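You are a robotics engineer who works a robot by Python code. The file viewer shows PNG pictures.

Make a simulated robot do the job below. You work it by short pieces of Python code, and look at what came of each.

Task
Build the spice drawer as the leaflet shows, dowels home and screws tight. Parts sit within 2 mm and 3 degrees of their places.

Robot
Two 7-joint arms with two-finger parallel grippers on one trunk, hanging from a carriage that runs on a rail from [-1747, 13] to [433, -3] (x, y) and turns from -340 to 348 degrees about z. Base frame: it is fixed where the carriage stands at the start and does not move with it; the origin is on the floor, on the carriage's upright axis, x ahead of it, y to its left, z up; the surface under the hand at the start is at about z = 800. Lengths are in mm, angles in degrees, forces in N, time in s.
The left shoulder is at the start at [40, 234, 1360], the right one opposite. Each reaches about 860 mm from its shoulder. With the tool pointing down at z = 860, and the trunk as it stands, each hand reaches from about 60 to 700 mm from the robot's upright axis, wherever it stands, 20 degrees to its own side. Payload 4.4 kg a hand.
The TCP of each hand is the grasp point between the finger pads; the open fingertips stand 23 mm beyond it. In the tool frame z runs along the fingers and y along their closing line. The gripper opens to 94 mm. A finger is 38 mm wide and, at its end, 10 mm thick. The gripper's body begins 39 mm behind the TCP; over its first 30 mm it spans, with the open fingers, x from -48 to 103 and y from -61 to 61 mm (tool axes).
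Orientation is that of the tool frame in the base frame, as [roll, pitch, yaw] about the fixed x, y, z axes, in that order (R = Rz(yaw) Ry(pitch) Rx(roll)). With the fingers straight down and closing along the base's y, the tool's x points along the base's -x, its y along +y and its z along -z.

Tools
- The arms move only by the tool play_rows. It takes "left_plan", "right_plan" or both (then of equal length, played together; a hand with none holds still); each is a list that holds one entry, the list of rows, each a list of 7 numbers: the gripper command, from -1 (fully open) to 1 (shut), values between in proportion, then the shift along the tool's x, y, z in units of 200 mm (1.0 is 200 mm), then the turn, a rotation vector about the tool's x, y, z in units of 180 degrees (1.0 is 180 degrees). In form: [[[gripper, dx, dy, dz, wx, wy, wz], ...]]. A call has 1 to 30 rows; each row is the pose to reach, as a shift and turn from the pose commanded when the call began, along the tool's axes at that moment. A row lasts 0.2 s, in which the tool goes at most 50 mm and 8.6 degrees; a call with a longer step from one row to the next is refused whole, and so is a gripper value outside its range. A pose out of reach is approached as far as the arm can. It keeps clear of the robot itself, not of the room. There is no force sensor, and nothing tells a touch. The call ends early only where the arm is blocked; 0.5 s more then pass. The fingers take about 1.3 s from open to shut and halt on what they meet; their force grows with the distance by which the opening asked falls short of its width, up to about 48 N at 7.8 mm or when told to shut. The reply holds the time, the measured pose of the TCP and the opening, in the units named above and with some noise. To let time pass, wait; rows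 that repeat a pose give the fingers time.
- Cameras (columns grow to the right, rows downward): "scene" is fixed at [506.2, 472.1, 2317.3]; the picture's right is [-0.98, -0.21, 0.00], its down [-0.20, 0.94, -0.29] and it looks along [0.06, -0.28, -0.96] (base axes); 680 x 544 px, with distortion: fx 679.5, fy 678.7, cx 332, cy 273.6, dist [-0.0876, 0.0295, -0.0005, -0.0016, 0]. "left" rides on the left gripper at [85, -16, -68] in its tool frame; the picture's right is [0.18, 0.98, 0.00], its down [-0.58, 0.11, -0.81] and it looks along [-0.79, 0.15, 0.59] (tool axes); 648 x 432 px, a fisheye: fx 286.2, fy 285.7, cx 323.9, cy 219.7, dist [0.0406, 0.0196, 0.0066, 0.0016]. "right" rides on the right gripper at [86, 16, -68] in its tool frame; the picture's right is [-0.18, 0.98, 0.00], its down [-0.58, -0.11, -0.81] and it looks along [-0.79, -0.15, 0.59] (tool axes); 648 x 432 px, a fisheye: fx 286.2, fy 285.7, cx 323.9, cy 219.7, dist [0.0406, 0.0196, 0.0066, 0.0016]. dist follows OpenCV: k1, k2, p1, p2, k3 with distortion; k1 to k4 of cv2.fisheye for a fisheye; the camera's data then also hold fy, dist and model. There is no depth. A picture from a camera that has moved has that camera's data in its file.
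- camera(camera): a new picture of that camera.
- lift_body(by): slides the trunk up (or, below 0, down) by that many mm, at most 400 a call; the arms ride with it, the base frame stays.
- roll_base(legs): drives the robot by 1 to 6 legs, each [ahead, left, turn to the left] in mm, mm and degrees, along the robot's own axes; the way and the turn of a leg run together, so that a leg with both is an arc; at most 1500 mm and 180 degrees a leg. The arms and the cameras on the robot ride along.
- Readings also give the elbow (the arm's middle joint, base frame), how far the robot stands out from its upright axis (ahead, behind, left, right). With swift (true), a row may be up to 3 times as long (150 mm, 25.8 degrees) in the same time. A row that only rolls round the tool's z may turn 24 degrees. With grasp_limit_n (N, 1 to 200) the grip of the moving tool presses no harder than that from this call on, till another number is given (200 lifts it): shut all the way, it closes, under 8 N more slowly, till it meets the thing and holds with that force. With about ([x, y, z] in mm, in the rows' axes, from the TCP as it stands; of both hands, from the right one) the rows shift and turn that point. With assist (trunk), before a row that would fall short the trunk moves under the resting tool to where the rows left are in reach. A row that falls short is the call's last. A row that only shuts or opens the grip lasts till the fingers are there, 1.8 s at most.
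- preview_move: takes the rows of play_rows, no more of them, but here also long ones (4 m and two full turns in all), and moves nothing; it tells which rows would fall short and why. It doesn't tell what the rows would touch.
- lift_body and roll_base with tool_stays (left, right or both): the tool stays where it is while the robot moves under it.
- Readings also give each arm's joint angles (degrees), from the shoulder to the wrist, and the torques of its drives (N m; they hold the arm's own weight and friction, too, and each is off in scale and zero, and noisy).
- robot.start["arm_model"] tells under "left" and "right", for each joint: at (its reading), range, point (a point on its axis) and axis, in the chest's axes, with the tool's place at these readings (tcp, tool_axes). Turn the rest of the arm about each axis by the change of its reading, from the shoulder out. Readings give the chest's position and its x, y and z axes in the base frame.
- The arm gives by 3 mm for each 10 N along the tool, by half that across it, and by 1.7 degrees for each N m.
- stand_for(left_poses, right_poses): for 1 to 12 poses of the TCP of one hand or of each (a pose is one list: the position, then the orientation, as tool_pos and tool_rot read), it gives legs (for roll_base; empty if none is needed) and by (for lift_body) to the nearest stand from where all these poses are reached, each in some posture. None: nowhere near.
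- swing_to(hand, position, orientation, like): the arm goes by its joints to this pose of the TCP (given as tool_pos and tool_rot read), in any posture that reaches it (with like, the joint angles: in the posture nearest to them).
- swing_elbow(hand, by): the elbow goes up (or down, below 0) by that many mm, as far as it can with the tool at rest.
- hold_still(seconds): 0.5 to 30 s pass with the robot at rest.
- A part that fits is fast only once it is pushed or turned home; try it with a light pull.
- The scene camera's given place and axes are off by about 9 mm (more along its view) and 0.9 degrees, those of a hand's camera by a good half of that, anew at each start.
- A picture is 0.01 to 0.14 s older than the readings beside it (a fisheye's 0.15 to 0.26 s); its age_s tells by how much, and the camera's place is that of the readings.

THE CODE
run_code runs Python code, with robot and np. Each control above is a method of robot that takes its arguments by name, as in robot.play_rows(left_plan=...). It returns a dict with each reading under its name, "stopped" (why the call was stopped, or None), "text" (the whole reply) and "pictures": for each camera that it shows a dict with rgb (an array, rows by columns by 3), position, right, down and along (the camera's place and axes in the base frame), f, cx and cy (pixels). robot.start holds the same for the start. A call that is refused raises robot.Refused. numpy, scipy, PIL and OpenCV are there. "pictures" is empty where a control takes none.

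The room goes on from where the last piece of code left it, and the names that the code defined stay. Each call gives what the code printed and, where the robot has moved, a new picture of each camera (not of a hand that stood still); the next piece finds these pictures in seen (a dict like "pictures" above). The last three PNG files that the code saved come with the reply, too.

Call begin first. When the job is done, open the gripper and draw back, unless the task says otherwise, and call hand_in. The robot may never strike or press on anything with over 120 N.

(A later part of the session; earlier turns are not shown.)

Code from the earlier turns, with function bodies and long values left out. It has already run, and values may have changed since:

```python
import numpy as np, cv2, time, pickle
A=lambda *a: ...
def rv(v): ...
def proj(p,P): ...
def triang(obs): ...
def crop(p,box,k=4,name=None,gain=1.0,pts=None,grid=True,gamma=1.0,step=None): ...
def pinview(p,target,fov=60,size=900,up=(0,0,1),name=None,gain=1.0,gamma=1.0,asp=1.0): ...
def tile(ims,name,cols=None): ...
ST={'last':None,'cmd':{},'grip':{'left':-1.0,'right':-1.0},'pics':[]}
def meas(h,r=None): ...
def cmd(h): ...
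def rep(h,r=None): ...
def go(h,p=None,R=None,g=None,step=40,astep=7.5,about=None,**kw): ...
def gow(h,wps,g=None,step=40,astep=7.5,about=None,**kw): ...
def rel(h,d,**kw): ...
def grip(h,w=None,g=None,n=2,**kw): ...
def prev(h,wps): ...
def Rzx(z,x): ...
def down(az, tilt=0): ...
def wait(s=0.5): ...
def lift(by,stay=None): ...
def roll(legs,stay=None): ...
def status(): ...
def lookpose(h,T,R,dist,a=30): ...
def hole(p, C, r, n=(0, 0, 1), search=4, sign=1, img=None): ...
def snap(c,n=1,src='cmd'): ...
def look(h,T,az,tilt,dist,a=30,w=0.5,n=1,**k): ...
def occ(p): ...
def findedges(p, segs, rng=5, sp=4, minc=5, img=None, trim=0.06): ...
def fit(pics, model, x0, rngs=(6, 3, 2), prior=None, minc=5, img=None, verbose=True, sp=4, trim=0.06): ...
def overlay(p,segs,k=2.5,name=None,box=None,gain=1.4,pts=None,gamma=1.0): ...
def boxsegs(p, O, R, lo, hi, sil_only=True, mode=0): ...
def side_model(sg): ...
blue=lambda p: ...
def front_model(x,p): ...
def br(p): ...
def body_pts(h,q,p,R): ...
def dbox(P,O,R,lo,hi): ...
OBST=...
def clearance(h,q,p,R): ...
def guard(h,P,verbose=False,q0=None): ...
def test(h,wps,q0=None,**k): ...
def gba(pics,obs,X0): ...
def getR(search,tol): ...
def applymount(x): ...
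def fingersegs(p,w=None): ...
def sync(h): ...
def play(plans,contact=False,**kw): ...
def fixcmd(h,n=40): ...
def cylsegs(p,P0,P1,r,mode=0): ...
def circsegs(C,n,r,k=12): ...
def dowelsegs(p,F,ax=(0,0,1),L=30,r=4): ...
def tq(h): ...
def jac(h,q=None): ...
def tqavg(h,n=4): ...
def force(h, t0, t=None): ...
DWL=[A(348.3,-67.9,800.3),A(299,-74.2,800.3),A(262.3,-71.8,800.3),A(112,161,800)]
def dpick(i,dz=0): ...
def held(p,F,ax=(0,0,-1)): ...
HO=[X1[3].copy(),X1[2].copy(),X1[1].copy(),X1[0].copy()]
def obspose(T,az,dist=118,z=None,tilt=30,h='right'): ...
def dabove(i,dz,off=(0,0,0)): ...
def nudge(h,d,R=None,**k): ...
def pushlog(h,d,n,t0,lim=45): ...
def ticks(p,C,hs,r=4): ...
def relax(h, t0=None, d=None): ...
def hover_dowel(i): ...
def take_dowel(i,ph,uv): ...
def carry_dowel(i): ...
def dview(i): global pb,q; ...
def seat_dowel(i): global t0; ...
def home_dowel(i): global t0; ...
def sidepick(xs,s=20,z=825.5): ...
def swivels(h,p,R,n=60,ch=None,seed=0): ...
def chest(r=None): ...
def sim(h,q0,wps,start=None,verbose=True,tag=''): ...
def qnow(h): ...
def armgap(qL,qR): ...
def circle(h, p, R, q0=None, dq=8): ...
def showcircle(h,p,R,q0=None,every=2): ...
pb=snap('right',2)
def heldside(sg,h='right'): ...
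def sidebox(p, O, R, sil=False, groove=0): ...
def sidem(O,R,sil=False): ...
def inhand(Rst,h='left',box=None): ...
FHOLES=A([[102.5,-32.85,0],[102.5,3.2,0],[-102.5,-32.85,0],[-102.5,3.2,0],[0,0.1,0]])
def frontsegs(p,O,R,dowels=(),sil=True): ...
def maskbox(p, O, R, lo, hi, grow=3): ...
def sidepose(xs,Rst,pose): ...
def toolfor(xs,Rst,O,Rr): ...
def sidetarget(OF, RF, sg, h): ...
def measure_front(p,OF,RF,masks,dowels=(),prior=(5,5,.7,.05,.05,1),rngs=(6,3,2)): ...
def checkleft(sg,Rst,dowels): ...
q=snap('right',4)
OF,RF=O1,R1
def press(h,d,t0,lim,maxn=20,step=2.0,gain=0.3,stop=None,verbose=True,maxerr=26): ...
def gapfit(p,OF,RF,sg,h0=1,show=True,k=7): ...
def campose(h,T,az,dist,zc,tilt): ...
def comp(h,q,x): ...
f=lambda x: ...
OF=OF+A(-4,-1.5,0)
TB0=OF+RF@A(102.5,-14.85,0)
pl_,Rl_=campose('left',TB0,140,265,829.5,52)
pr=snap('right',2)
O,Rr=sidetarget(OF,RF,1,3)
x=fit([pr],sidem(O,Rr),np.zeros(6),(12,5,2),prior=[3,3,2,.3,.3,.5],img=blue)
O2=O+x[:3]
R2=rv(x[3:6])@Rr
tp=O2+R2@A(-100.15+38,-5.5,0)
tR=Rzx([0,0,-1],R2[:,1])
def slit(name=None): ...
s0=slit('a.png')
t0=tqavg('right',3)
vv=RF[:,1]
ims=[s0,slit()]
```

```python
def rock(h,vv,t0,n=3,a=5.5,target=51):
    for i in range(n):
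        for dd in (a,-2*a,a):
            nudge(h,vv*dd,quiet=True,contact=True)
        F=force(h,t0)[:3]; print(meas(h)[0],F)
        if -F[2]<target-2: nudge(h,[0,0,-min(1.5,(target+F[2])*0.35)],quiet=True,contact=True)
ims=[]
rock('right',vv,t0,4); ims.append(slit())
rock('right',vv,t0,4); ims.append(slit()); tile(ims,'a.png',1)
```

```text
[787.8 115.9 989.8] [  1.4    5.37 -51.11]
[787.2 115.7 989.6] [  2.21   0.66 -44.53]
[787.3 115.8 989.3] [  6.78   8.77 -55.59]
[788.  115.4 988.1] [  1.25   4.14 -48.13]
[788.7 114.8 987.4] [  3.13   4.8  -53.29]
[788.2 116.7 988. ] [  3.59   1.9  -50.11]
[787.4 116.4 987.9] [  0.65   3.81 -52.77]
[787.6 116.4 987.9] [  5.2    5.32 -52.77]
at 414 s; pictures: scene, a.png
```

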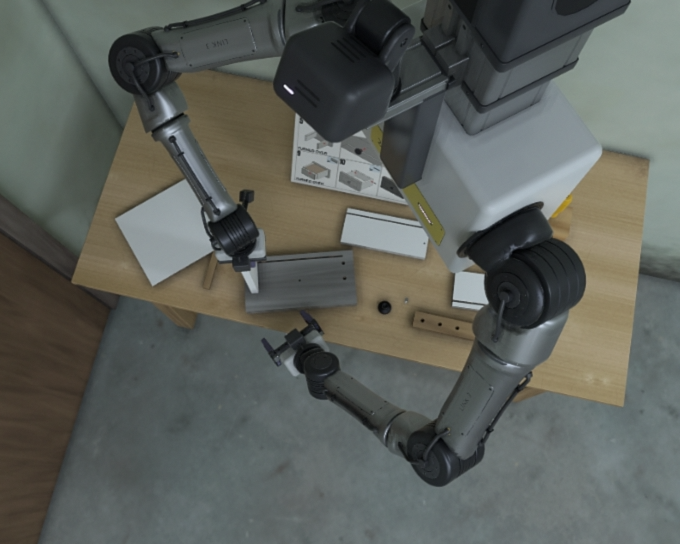

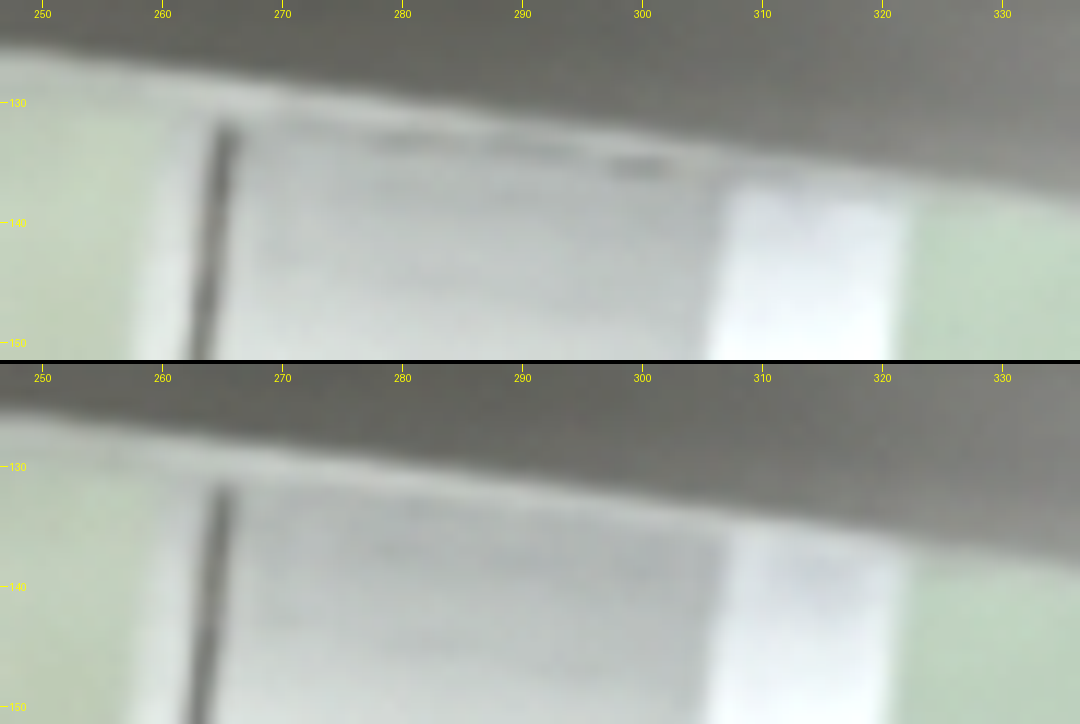

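```python
rock('right',vv,t0,2,a=4); relax('right'); wait(.5); s1=slit()
grip('right',50,quiet=True); rel('right',[0,0,85],step=15); s2=slit()
gow('left',[(cmd('left')[0]+A(-10,10,60),None),([520,290,980],down(120,15)),([330,100,1000],down(106,10))],quiet=True)
DR=[]
for T,az,tilt,dist in [([200,-165,930],75,30,290),([200,-165,930],115,30,290)]:
    DR.append(look('left',T,az,tilt,dist,38,n=2)); rep('left')
tile([s1,s2],'a.png',1)
tile([crop(p,(200,60,450,260),3.6,gain=1.5) for p in DR],'b.png')
```

```text
[787.5 116.4 987.9] [  3.19   4.01 -50.86]
[787.5 116.4 987.9] [  1.39   3.66 -51.82]
right t=424.2 pos [ 786.3  116.1 1072.8] err [-1.2 -0.3 -0.1] rerr [0.19 0.06 0.08] open 50.0 q [80, 37, -121, 123, 60, -65, 30] 
left t=429.6 pos [ 223.5   -5.8 1021.1] err [-0.99  0.65 -0.42] rerr [ 0.07 -0.11 -0.05] open 94.0 q [8, 43, -127, 135, -2, -69, -32] 
left t=431.6 pos [ 113.8  -26.8 1021.9] err [-3.04  1.01  0.38] rerr [ 0.11  0.24 -0.1 ] open 94.0 q [-20, 56, -117, 120, -51, -50, 18]
at 432 s; pictures: scene, right, left, a.png, b.png
```

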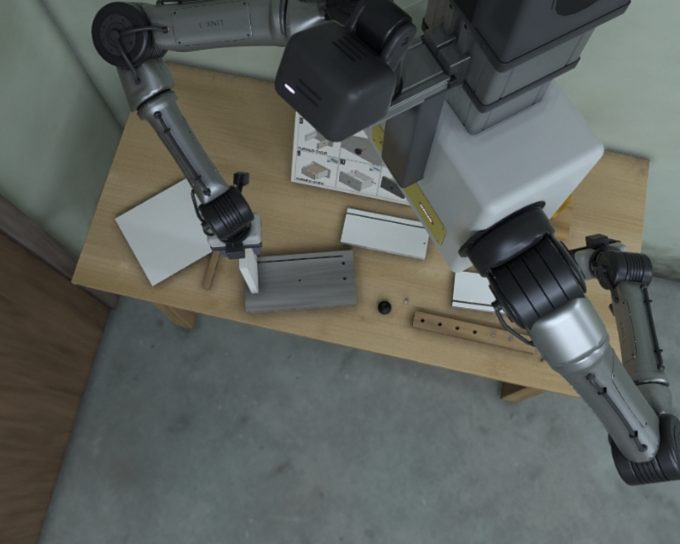

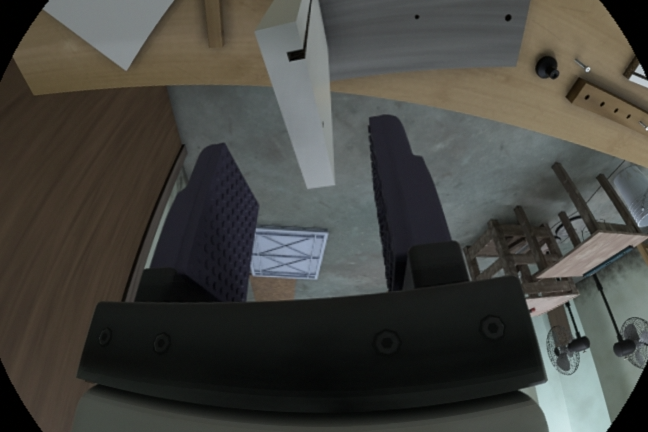

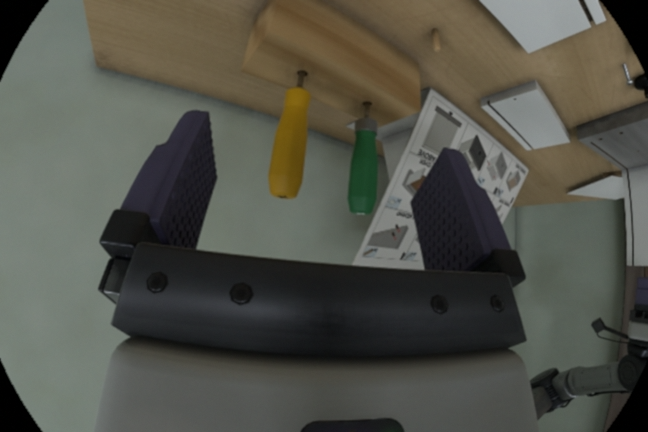

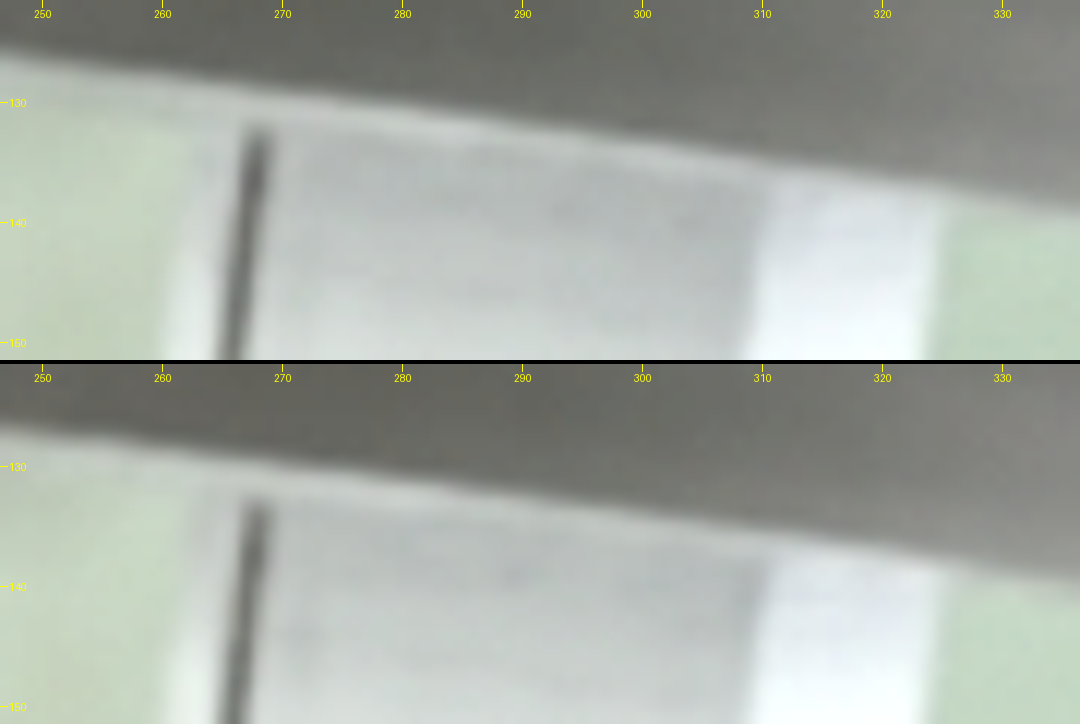

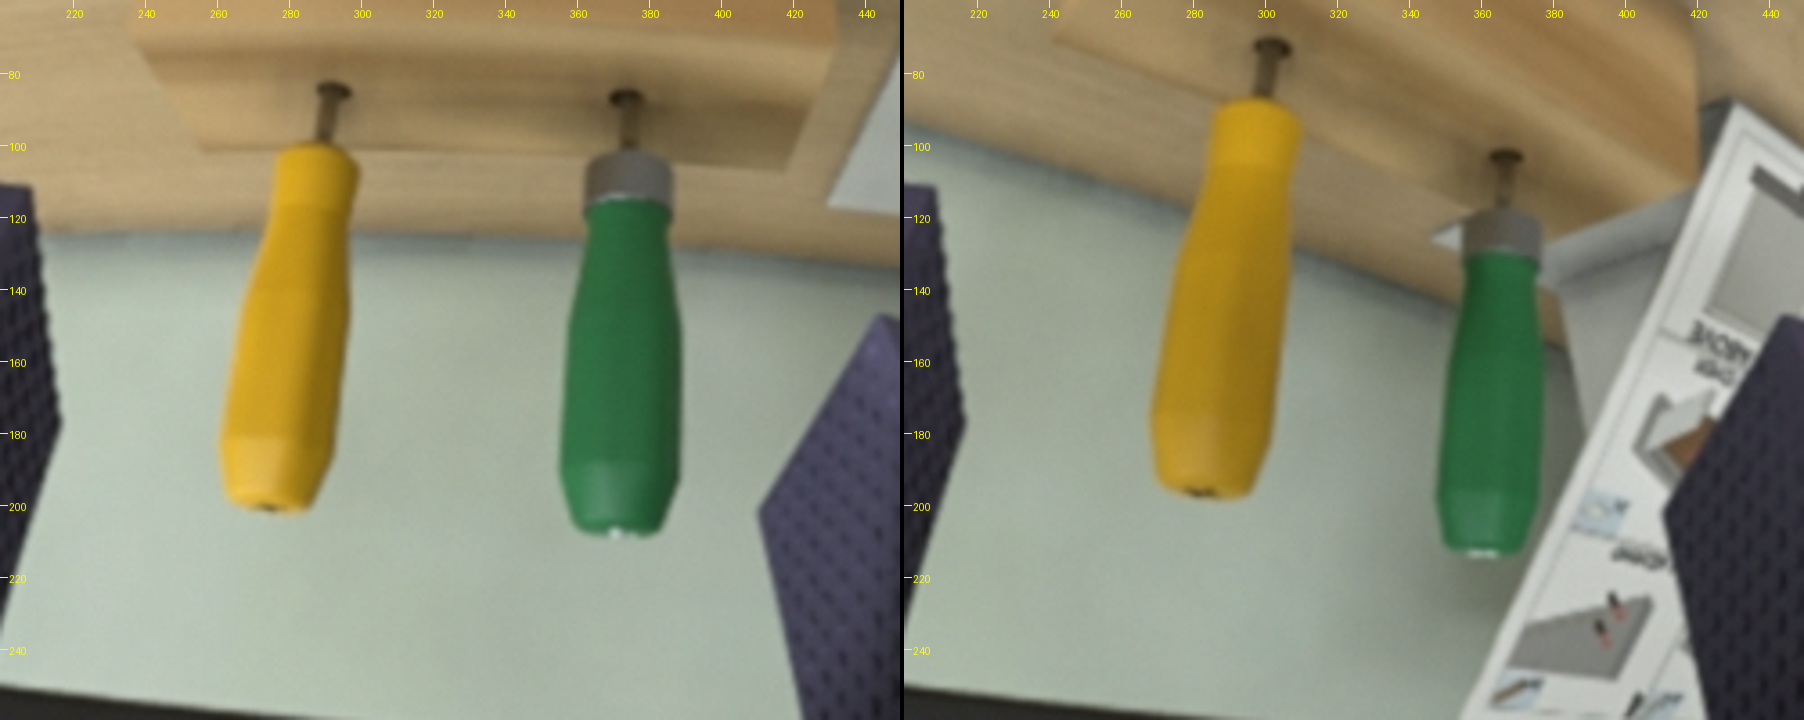

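```python
for n,a,b in [('Ytop',(274,200.3),(282,196.3)),('Gtop',(370.7,207.5),(360,213)),('Yhole',(292,85),(301.7,72.8)),('Ghole',(373.3,86.7),(366.5,103)),('Yneck',(288,102),(298,90)),('Gneck',(374.3,104),(365.7,119.5))]:
    print(n,triang([(DR[0],a),(DR[1],b)]))
OBST['drivers']=(A(0,0,800),np.eye(3),[130,-195,0],[255,-150,215])
for az,tilt in [(100,10),(120,10),(100,20)]:
    tp=lookpose('left',A(190,-170,1005),down(az,tilt),190,28); print(tp); test('left',[(tp,down(az,tilt))]); prev('left',[(tp,down(az,tilt))])
```

```text
Ytop (array([ 159.1 , -157.87,  995.65]), [[-0.0, 0.2], [0.0, -0.3]])
Gtop (array([ 249.37, -161.13,  995.62]), [[-0.0, 0.5], [0.1, -0.4]])
Yhole (array([ 161.62, -156.5 ,  871.2 ]), [[0.0, 0.3], [0.1, -0.3]])
Ghole (array([ 246.04, -157.2 ,  870.8 ]), [[0.0, 0.7], [0.2, -0.6]])
Yneck (array([ 160.25, -156.16,  892.32]), [[0.0, 0.2], [0.0, -0.2]])
Gneck (array([ 247.73, -159.15,  890.5 ]), [[0.0, 0.8], [0.2, -0.7]])
[ 185.64 -149.44 1101.93]
left [ -35.   27. -114.  122.  -42.  -98.  -17.] elbow [  52.  169. 1187.] clear (np.float64(90.77835522857127), 'body', 'drivers')
every row is in reach
[ 178.87 -152.17 1101.93]
left [ -40.   29. -110.  120.  -49.  -93.    1.] elbow [  30.  165. 1208.] clear (np.float64(87.62991163549232), 'body', 'drivers')
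every row is in reach
[ 182.77 -133.18 1096.81]
left [ -30.   33. -117.  126.  -38.  -87.  -15.] elbow [  56.  219. 1182.] clear (np.float64(96.37709113990289), 'body', 'drivers')
every row is in reach
at 432 s; pictures: scene
```

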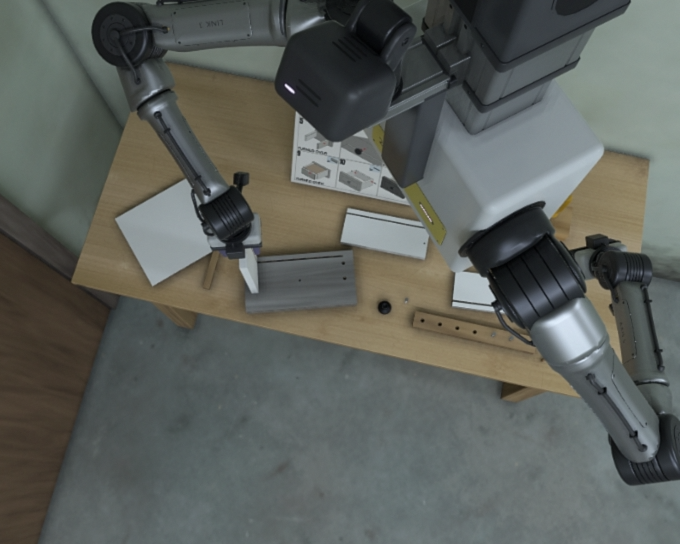

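```python
OBST['drivers']=(A(0,0,800),np.eye(3),[140,-180,0],[266,-143,197])
go('left',[150,-50,1090],down(100,15),quiet=True)
pt=look('left',[203,-160,996],95,0,165,26,n=3); rep('left')
tile([pinview(pt,T,14,450,up=(0,-1,0),gain=1.5) for T in ([249.4,-161,995.6],[159,-158,995.6])],'a.png')
```

```text
left t=434.6 pos [ 204.3 -172.7 1075. ] err [-2.25 -0.05 -0.8 ] rerr [-0.01  0.1  -0.3 ] open 94.0 q [-40, 20, -108, 112, -45, -103, -26]
at 435 s; pictures: scene, left, a.png
```

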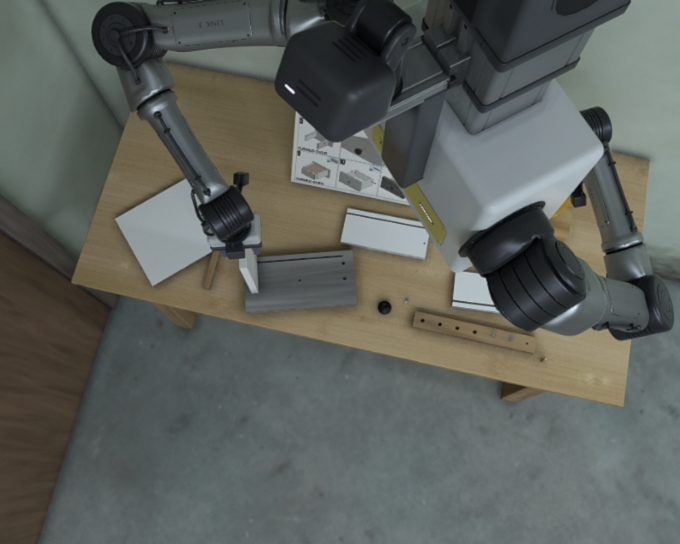

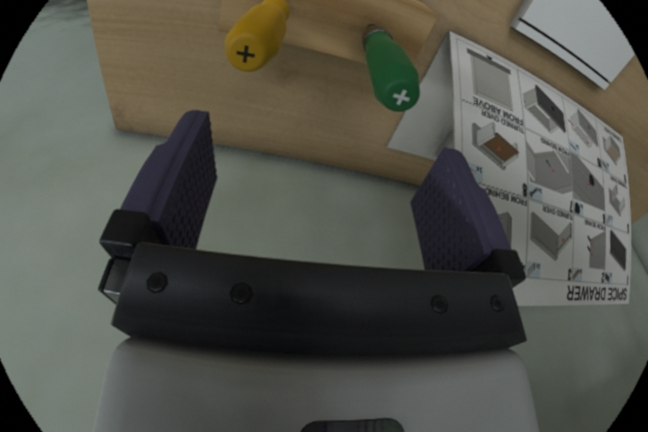

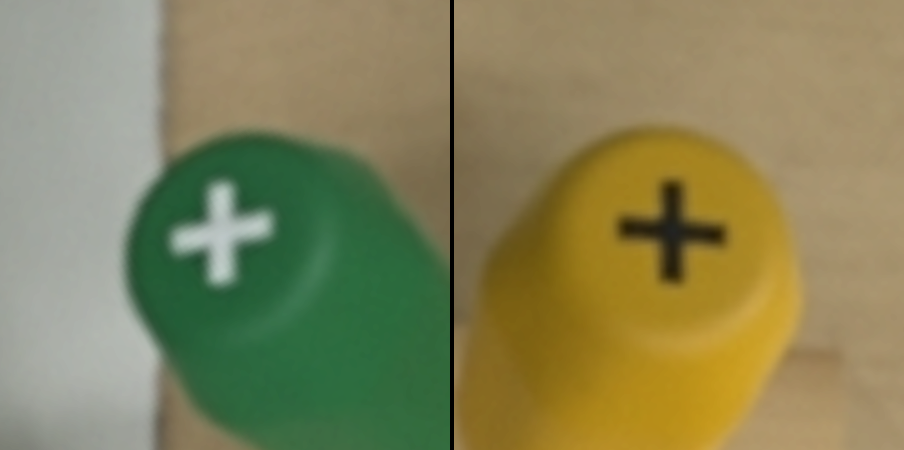

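```python
gow('left',[([190,-40,1075],down(100,10)),([290,20,980],down(106.4,10))],quiet=True)
fixcmd('left')
Rd=down(106.4,10); DF0=A(10.3,0,41.1)
def dpick(i,dz=0): return DWL[i]+A(0,0,dz)-Rd@DF0
grip('left',26,quiet=True)
DWL[2]=A(262.3,-71.6,800.3)
go('left',dpick(2,70)+A(10,25,0),Rd,quiet=True); go('left',dpick(2,22),step=20); wait(.5)
ph=snap('left',2)
overlay(ph,dowelsegs(ph,DWL[2]),7,'a.png',box=(285,65,370,155),gain=1.8)
```

```text
fixcmd left 8 [-2.14  0.55  0.39] [ 0.03  0.08 -0.16]
left t=440.2 pos [263.3 -74.7 865. ] err [ 0.15 -0.22  0.44] rerr [ 0.22 -0.04 -0.08] open 26.5 q [-21, 28, -95, 99, -22, -65, -14]
at 441 s; pictures: scene, left, a.png
```

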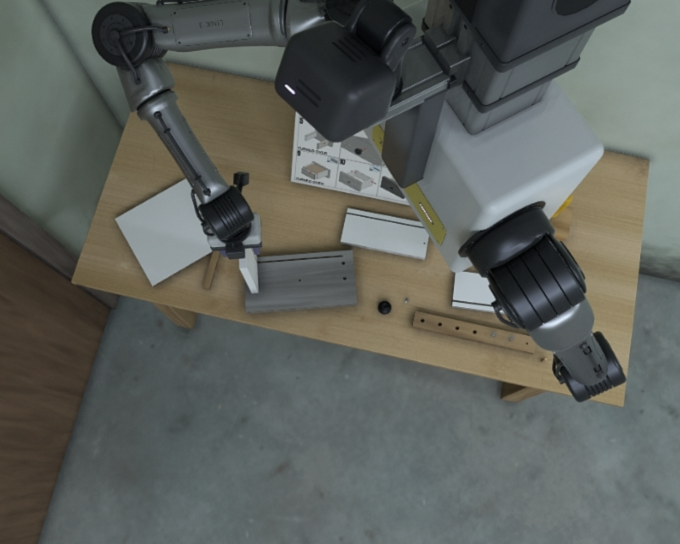

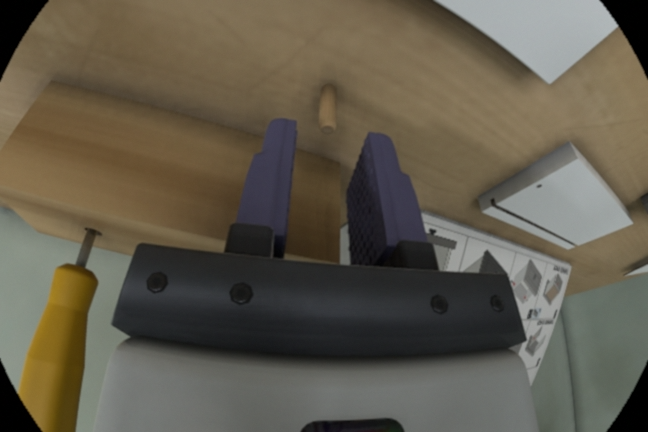

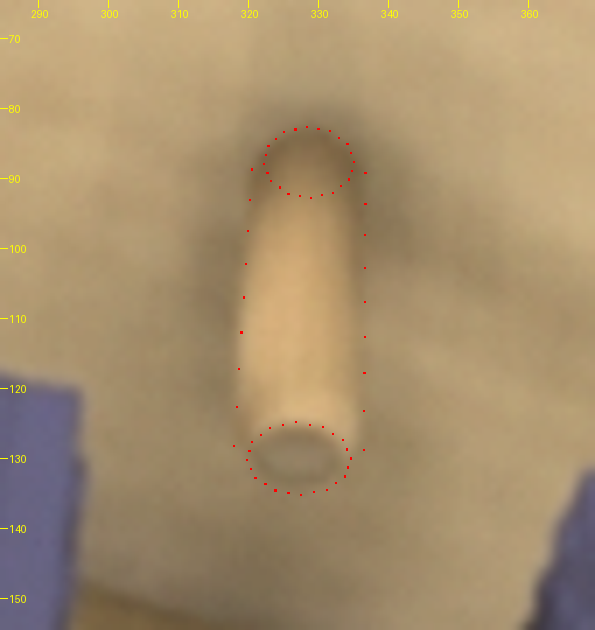

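```python
take_dowel(2,ph,(327,130))
HO[2]=OF+RF@FHOLES[2]; HO[3]=OF+RF@FHOLES[3]; print(HO[2],HO[3])
pr,Rr=obspose(HO[2],335,135)
wp=[([800,0,1080],down(310,10)),(pr+A(20,-10,100),Rr),(pr,Rr)]
sim('right',qnow('right'),wp); gow('right',wp,step=30); print(ST['last']['right_elbow'])
DF=A(9.9,-0.2,41.1)
def carry_dowel(i):
    gow('left',[([450,20,965],Rd),(dabove(i,80),Rd)],quiet=True); go('left',dabove(i,24),step=20,quiet=True); wait(.5)
    p=snap('left',2); c=hole(p,HO[i],4,search=8); print(c); HO[i][:2]=c[0][:2]
    go('left',dabove(i,12),step=5,quiet=True); wait(.5)
    p=snap('left',2); c=hole(p,HO[i],4,search=3); print(c); HO[i][:2]=c[0][:2]
    go('left',dabove(i,3.5),step=4); wait(.5)
def dview(i):
    global pb,q
    pb=snap('left',2); q=snap('right',3); u,v=proj(q,HO[i])[0]
    tile([crop(pb,(297,85,357,145),9,gain=1.8),crop(q,(u-30,v-18,u+30,v+42),9,gain=2)],'a.png')
carry_dowel(2); dview(2)
```

```text
left t=444.2 pos [263.4 -73.9 842.6] err [0.35 0.56 0.04] rerr [ 0.1   0.03 -0.1 ] open 6.1 q [-20, 26, -95, 94, -21, -62, -13] 
[597.28  40.26 826.73] [586.66  74.7  826.72]
 right [ 800.    0. 1080.] q [84, 59, -134, 135, 49, -51, 0] elb [ 976. -246. 1417.] clr 92 elbow/wall e 0 mg 9
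 right [744. -18. 977.] q [75, 48, -146, 119, 53, -16, -29] elb [ 977. -189. 1368.] clr 97 elbow/wall e 0 mg 1
 right [724.  -8. 877.] q [59, 39, -140, 102, 50, -11, -28] elb [ 947. -156. 1285.] clr 71 cam/table e 0 mg 5
right t=449.3 pos [723.4  -8.3 875. ] err [-0.43 -0.51 -1.73] rerr [0.12 0.05 0.25] open 50.0 q [48, 46, -122, 101, 65, -21, -52] 
[926.7, -212.2, 1261.6]
(array([596.9 ,  39.52, 826.73]), np.float64(4.023492186705043), 0.0829201194565822, 38.894942747965246)
(array([596.03,  40.58, 826.73]), np.float64(4.097012671495412), 0.17965395353763913, 29.46843324223724)
left t=455.4 pos [598.5  38.1 872.3] err [ 1.54 -0.03 -0.12] rerr [ 0.19  0.06 -0.1 ] open 6.1 q [5, 8, -76, 92, 14, -78, -40]
at 456 s; pictures: scene, right, left, a.png
```

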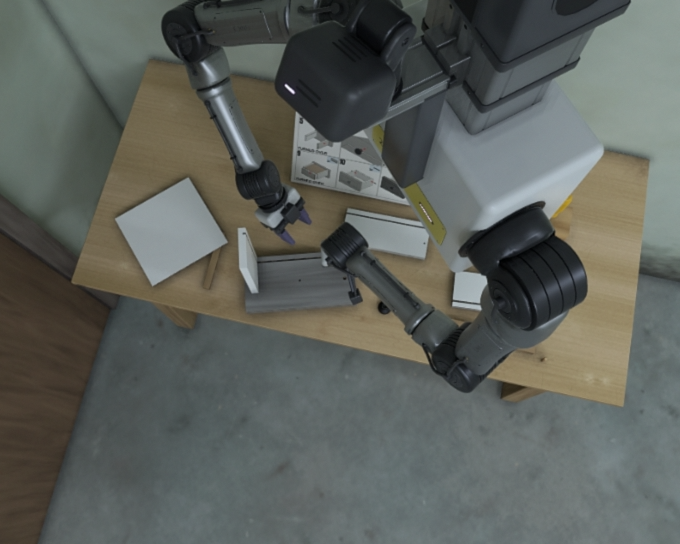

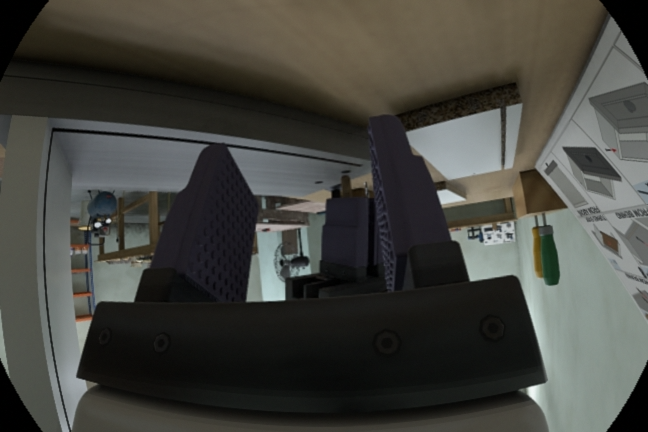

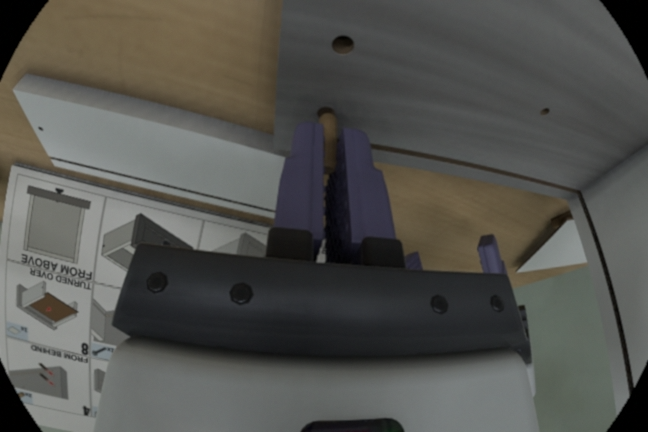

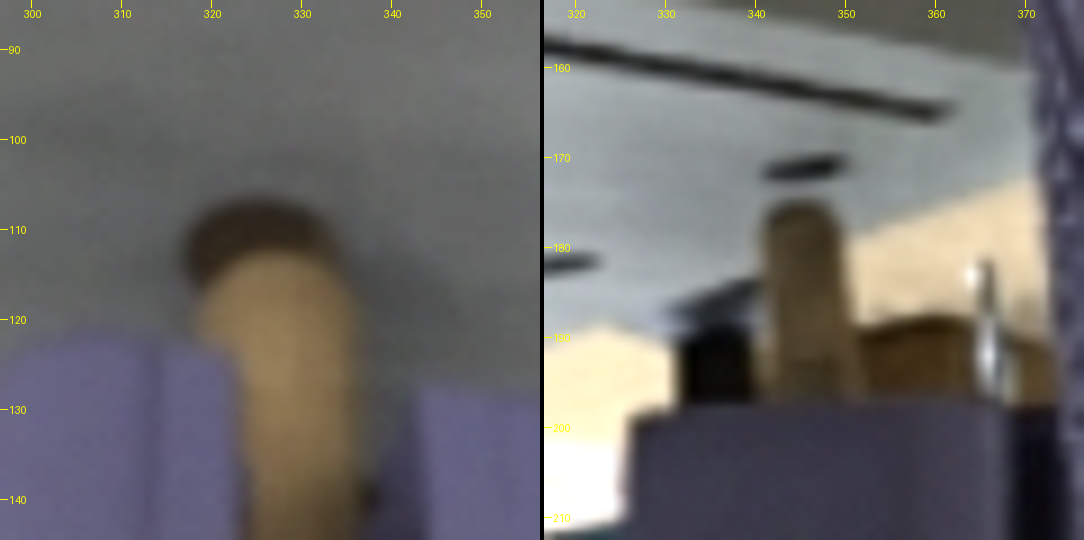

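```python
def seat_dowel(i):
    global t0
    nudge('left',[0,0,-1],quiet=True); t0=tqavg('left',3)
    press('left',[0,0,-1],t0,30,stop=lambda p,F:p[2]<859)
    relax('left'); wait(.5); grip('left',24,quiet=True)
def home_dowel(i):
    global t0
    P,R=cmd('left'); tp=P+R@DF
    rel('left',[0,0,27],step=10,quiet=True); grip('left',g=1,quiet=True)
    go('left',A(tp[0],tp[1],877),down(106.4),step=5,quiet=True); t0=tqavg('left',3)
    press('left',[0,0,-1],t0,44,step=3)
    relax('left'); rel('left',[0,0,25],step=10,quiet=True); grip('left',24,quiet=True); wait(.5)
nudge('left',[-0.75,-0.25,0]); seat_dowel(2); dview(2)
```

```text
left t=456.4 pos [596.2  39.8 872.9] err [-0.01  1.92  0.48] rerr [ 0.12 -0.07 -0.08] open 6.1 q [5, 8, -76, 92, 13, -78, -40] 
 pos [596.7  37.4 869.6] err [ 0.49 -0.48  0.18] F [ 0.  0. -0.]
 pos [597.   38.7 866.8] err [ 0.79  0.82 -0.62] F [-1.  0.  1.]
 pos [597.1  37.4 867.4] err [ 0.89 -0.48  1.98] F [-2.  1. -0.]
 pos [597.1  36.9 864.2] err [ 0.89 -0.98  0.78] F [-0. -1. -6.]
 pos [597.5  38.  865. ] err [1.29 0.12 3.58] F [ 0. -1. -7.]
 pos [597.1  37.9 863.3] err [0.89 0.02 3.88] F [  3.  -2. -13.]
 pos [597.   37.7 862.3] err [ 1.59 -0.73  4.88] F [  1.   0. -13.]
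 pos [597.7  36.2 860.6] err [ 2.29 -2.23  5.18] F [  2.  -0. -15.]
 pos [596.9  37.7 859.2] err [ 1.49 -0.73  5.78] F [  1.   0. -17.]
 pos [596.9  37.5 859.3] err [ 1.49 -0.93  7.88] F [  3.  -1. -20.]
 pos [598.1  38.1 858.5] err [ 3.51 -0.6   9.08] F [  1.  -0. -21.]
at 466 s; pictures: scene, left, a.png
```

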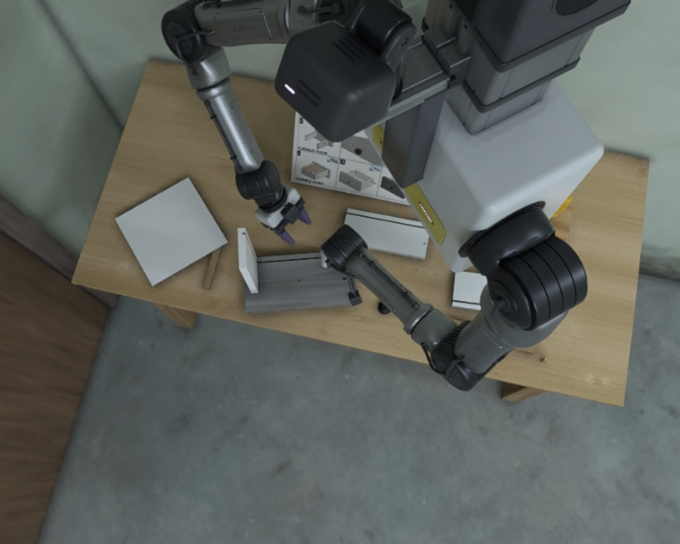

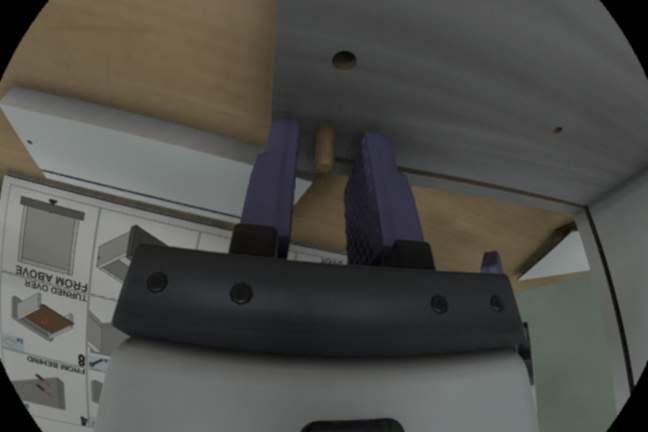

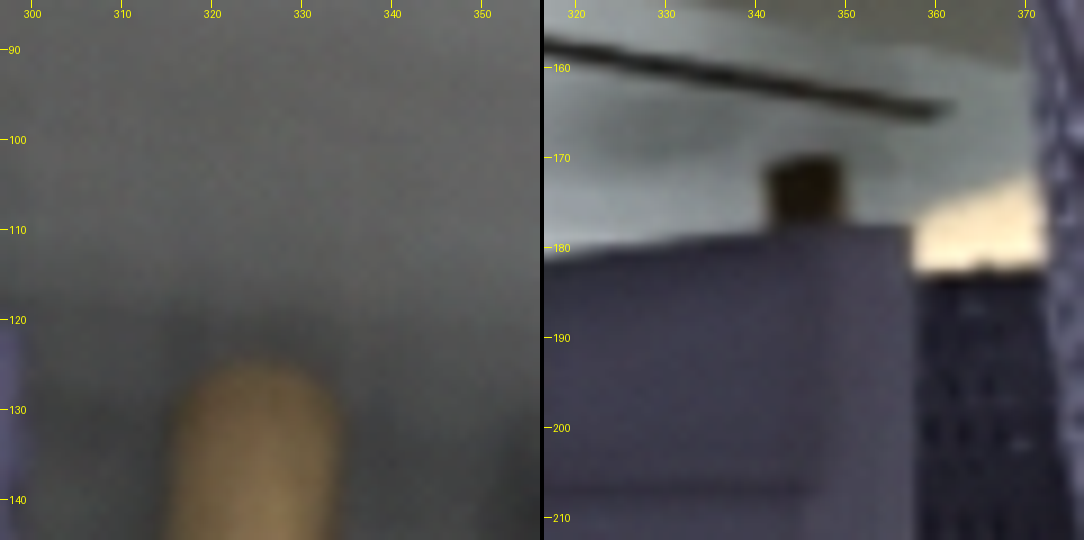

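```python
home_dowel(2)
DWL[3]=A(111.9,161.3,800.3)
grip('left',20,quiet=True)
gow('left',[([590,60,960],Rd),([300,150,960],Rd),(dpick(3,100),Rd)],quiet=True); go('left',dpick(3,22),step=20); wait(.5)
ph=snap('left',2)
overlay(ph,dowelsegs(ph,DWL[3]),7,'a.png',box=(285,65,370,155),gain=1.8)
```

```text
pos [596.8  40.9 874.8] err [-0.37  0.35  0.8 ] F [ 0. -2. -0.]
 pos [597.1  40.6 871.1] err [-0.07  0.05  0.1 ] F [-0.  1.  2.]
 pos [598.5  40.4 869.5] err [ 1.33 -0.15  1.5 ] F [ 1. -2. -4.]
 pos [598.5  40.4 869.4] err [ 1.33 -0.15  4.4 ] F [  2.  -2. -10.]
 pos [598.5  40.4 869.3] err [ 2.05 -0.63  7.3 ] F [  4.  -3. -19.]
 pos [596.7  39.2 868. ] err [ 1.57 -2.63  9.  ] F [  4.  -3. -25.]
 pos [596.7  39.2 867.9] err [ 2.68 -3.46 11.9 ] F [  5.  -3. -34.]
 pos [596.7  39.3 867.9] err [ 4.22 -4.29 14.9 ] F [  4.  -2. -41.]
 pos [596.6  39.4 867.8] err [ 5.39 -4.73 17.8 ] F [ -2.   1. -42.]
 pos [596.5  39.4 867.8] err [ 5.29 -4.73 20.8 ] F [  0.  -1. -48.]
left t=486.7 pos [113.4 158.4 863.5] err [ 0.65 -0.02 -1.06] rerr [-0.07 -0.12 -0.08] open 20.4 q [-29, 62, -79, 104, -24, -34, -12]
at 487 s; pictures: scene, left, a.png
```

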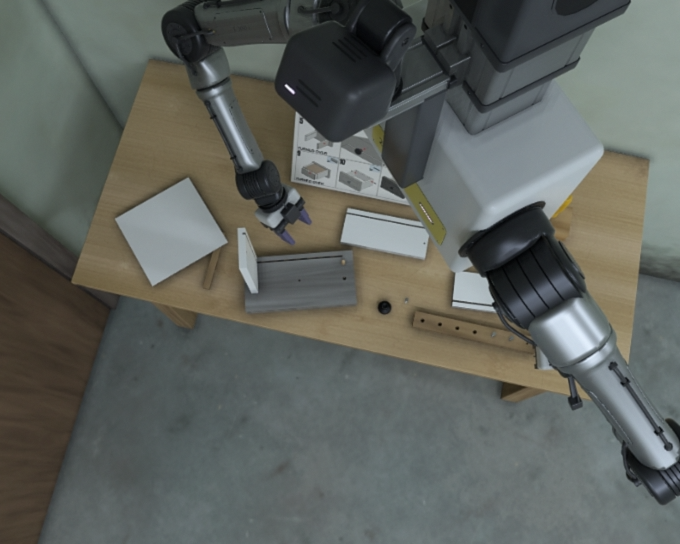

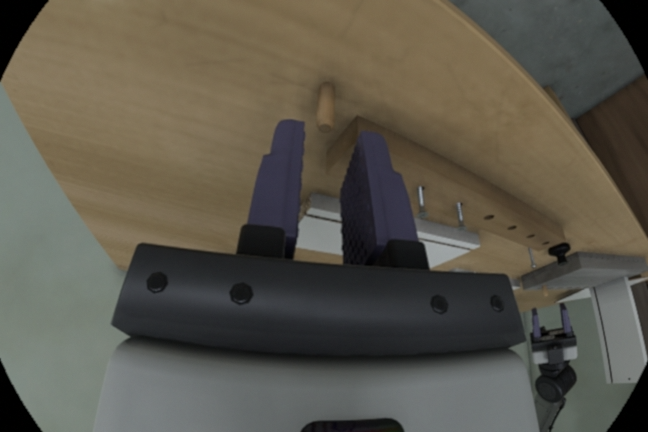

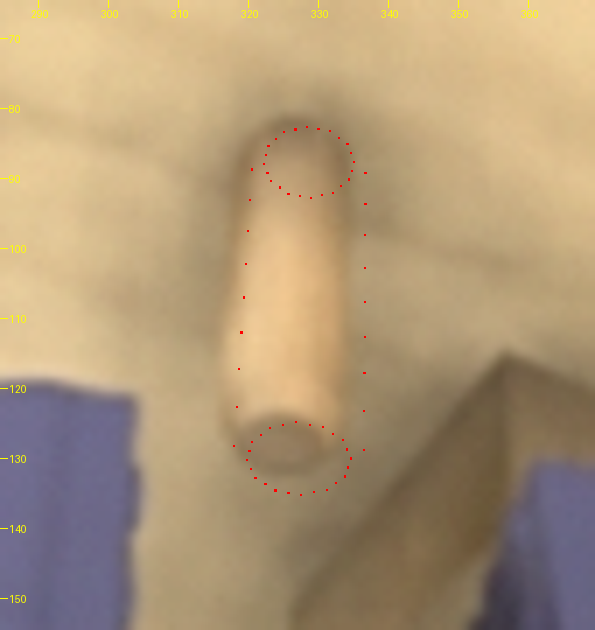

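```python
take_dowel(3,ph,(325,127.8))
gow('left',[([300,170,965],Rd)],quiet=True)
def carry_dowel(i):
    gow('left',[(dabove(i,90),Rd)],quiet=True); go('left',dabove(i,26),step=20,quiet=True); wait(.5)
    p=snap('left',2); c=hole(p,HO[i],4,search=8); print(c); HO[i][:2]=c[0][:2]
    go('left',dabove(i,12),step=5,quiet=True); wait(.5)
    p=snap('left',2); c=hole(p,HO[i],4,search=3); print(c); HO[i][:2]=c[0][:2]
    go('left',dabove(i,3.5),step=4); wait(.5)
carry_dowel(3); dview(3)
```

```text
left t=490.6 pos [111.6 159.  840.1] err [ 0.32 -0.23 -2.46] rerr [-0.1  -0.03 -0.1 ] open 6.1 q [-28, 59, -78, 99, -24, -31, -12] 
(array([585.92,  75.61, 826.72]), np.float64(4.016541995835386), 0.16852424779479622, 34.30751975717345)
(array([586.32,  75.52, 826.72]), np.float64(4.09490946917426), 0.23831470975202532, 25.86165943616856)
left t=500.3 pos [588.8  71.6 871.6] err [ 1.55 -1.47 -0.82] rerr [-0.1  -0.03 -0.1 ] open 6.1 q [6, 13, -75, 95, 16, -77, -42]
at 501 s; pictures: scene, left, a.png
```

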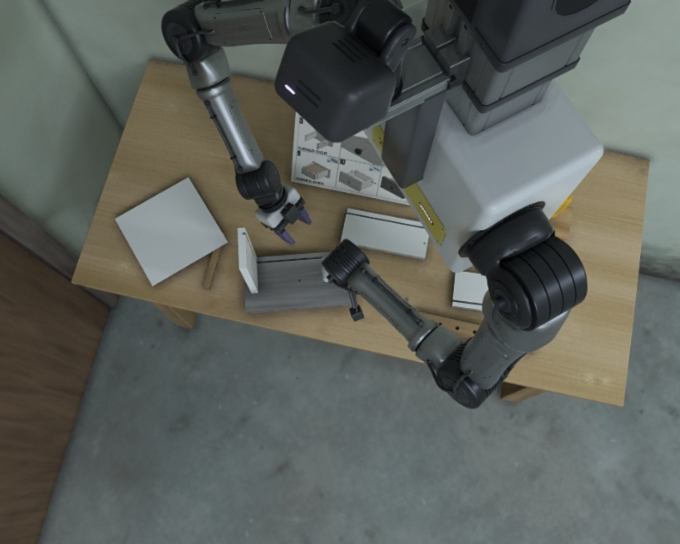

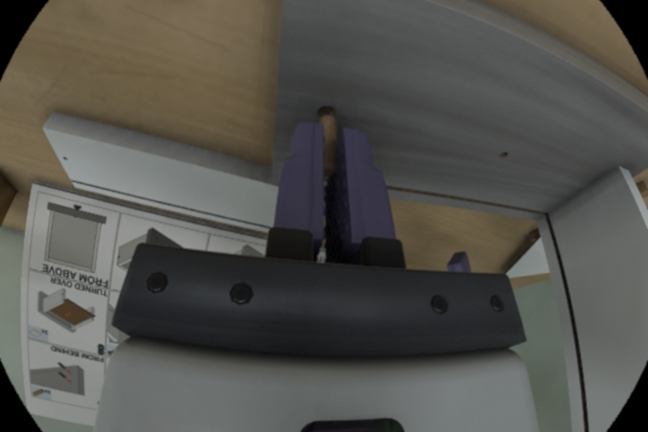

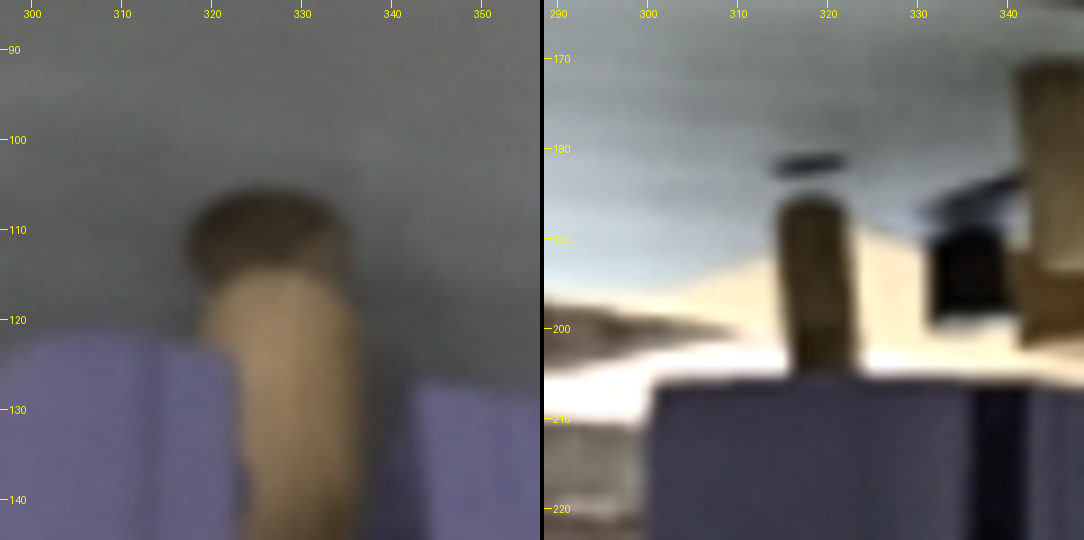

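```python
nudge('left',[-0.3,0.15,0]); seat_dowel(3); home_dowel(3)
grip('left',60,quiet=True); rel('left',[-8,26,10],quiet=True); wait(.5); pb=snap('left',3); q=snap('right',3)
tile([crop(q,(295,155,375,220),10,gain=2),crop(pb,(285,110,355,210),6.5,gain=1.8)],'a.png')
```

```text
left t=501.2 pos [588.8  71.9 871.8] err [ 1.85 -1.32 -0.62] rerr [-0.1  -0.03 -0.1 ] open 6.1 q [6, 13, -75, 96, 16, -77, -42] 
 pos [588.7  71.8 869.9] err [ 1.75 -1.42  0.48] F [ 1. -1. -1.]
 pos [588.6  72.8 867.5] err [ 1.65 -0.42  0.08] F [ 1. -1. -0.]
 pos [587.3  72.8 865.8] err [ 0.35 -0.42  0.38] F [ 2. -1. -2.]
 pos [588.3  73.  864.9] err [ 2.02 -0.4   1.48] F [ 0.  1. -3.]
 pos [588.1  73.7 863.7] err [1.82 0.3  2.28] F [-1. -0. -4.]
 pos [588.5  72.9 863.3] err [ 2.22 -0.5   3.88] F [ 3. -0. -8.]
 pos [587.9  72.3 861.4] err [ 2.46 -1.11  3.98] F [ 0. -0. -7.]
 pos [587.9  72.3 861.2] err [ 2.46 -1.11  5.78] F [  2.  -1. -13.]
 pos [588.4  72.8 860.1] err [ 3.56 -0.85  6.68] F [  1.  -0. -15.]
 pos [587.   72.4 855.6] err [ 2.16 -1.25  4.18] F [  2.  -2. -11.]
 pos [587.   74.8 873.9] err [ 0.93 -0.05 -0.1 ] F [ 1. -2. -0.]
 pos [586.6  75.7 870.7] err [ 0.85  0.23 -0.3 ] F [ 2. -1. -2.]
 pos [585.9  76.3 869.3] err [0.76 0.54 1.3 ] F [-1. -0. -3.]
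 pos [586.9  75.6 870.6] err [ 1.76 -0.16  5.6 ] F [  2.  -4. -15.]
 pos [586.9  74.8 869.6] err [ 2.4  -2.01  7.6 ] F [  0.  -0. -18.]
 pos [587.8  75.2 868. ] err [ 3.3  -1.61  9.  ] F [  3.  -2. -24.]
 pos [587.6  75.  867.7] err [ 3.93 -2.28 11.7 ] F [  1.  -1. -30.]
 pos [587.8  75.1 867.6] err [ 4.13 -2.18 14.6 ] F [  7.  -2. -40.]
 pos [588.3  75.1 867.6] err [ 6.56 -2.7  17.6 ] F [  0.  -1. -41.]
 pos [588.2  75.4 867.5] err [ 6.46 -2.4  20.5 ] F [  4.  -3. -55.]
at 528 s; pictures: scene, left, a.png
```

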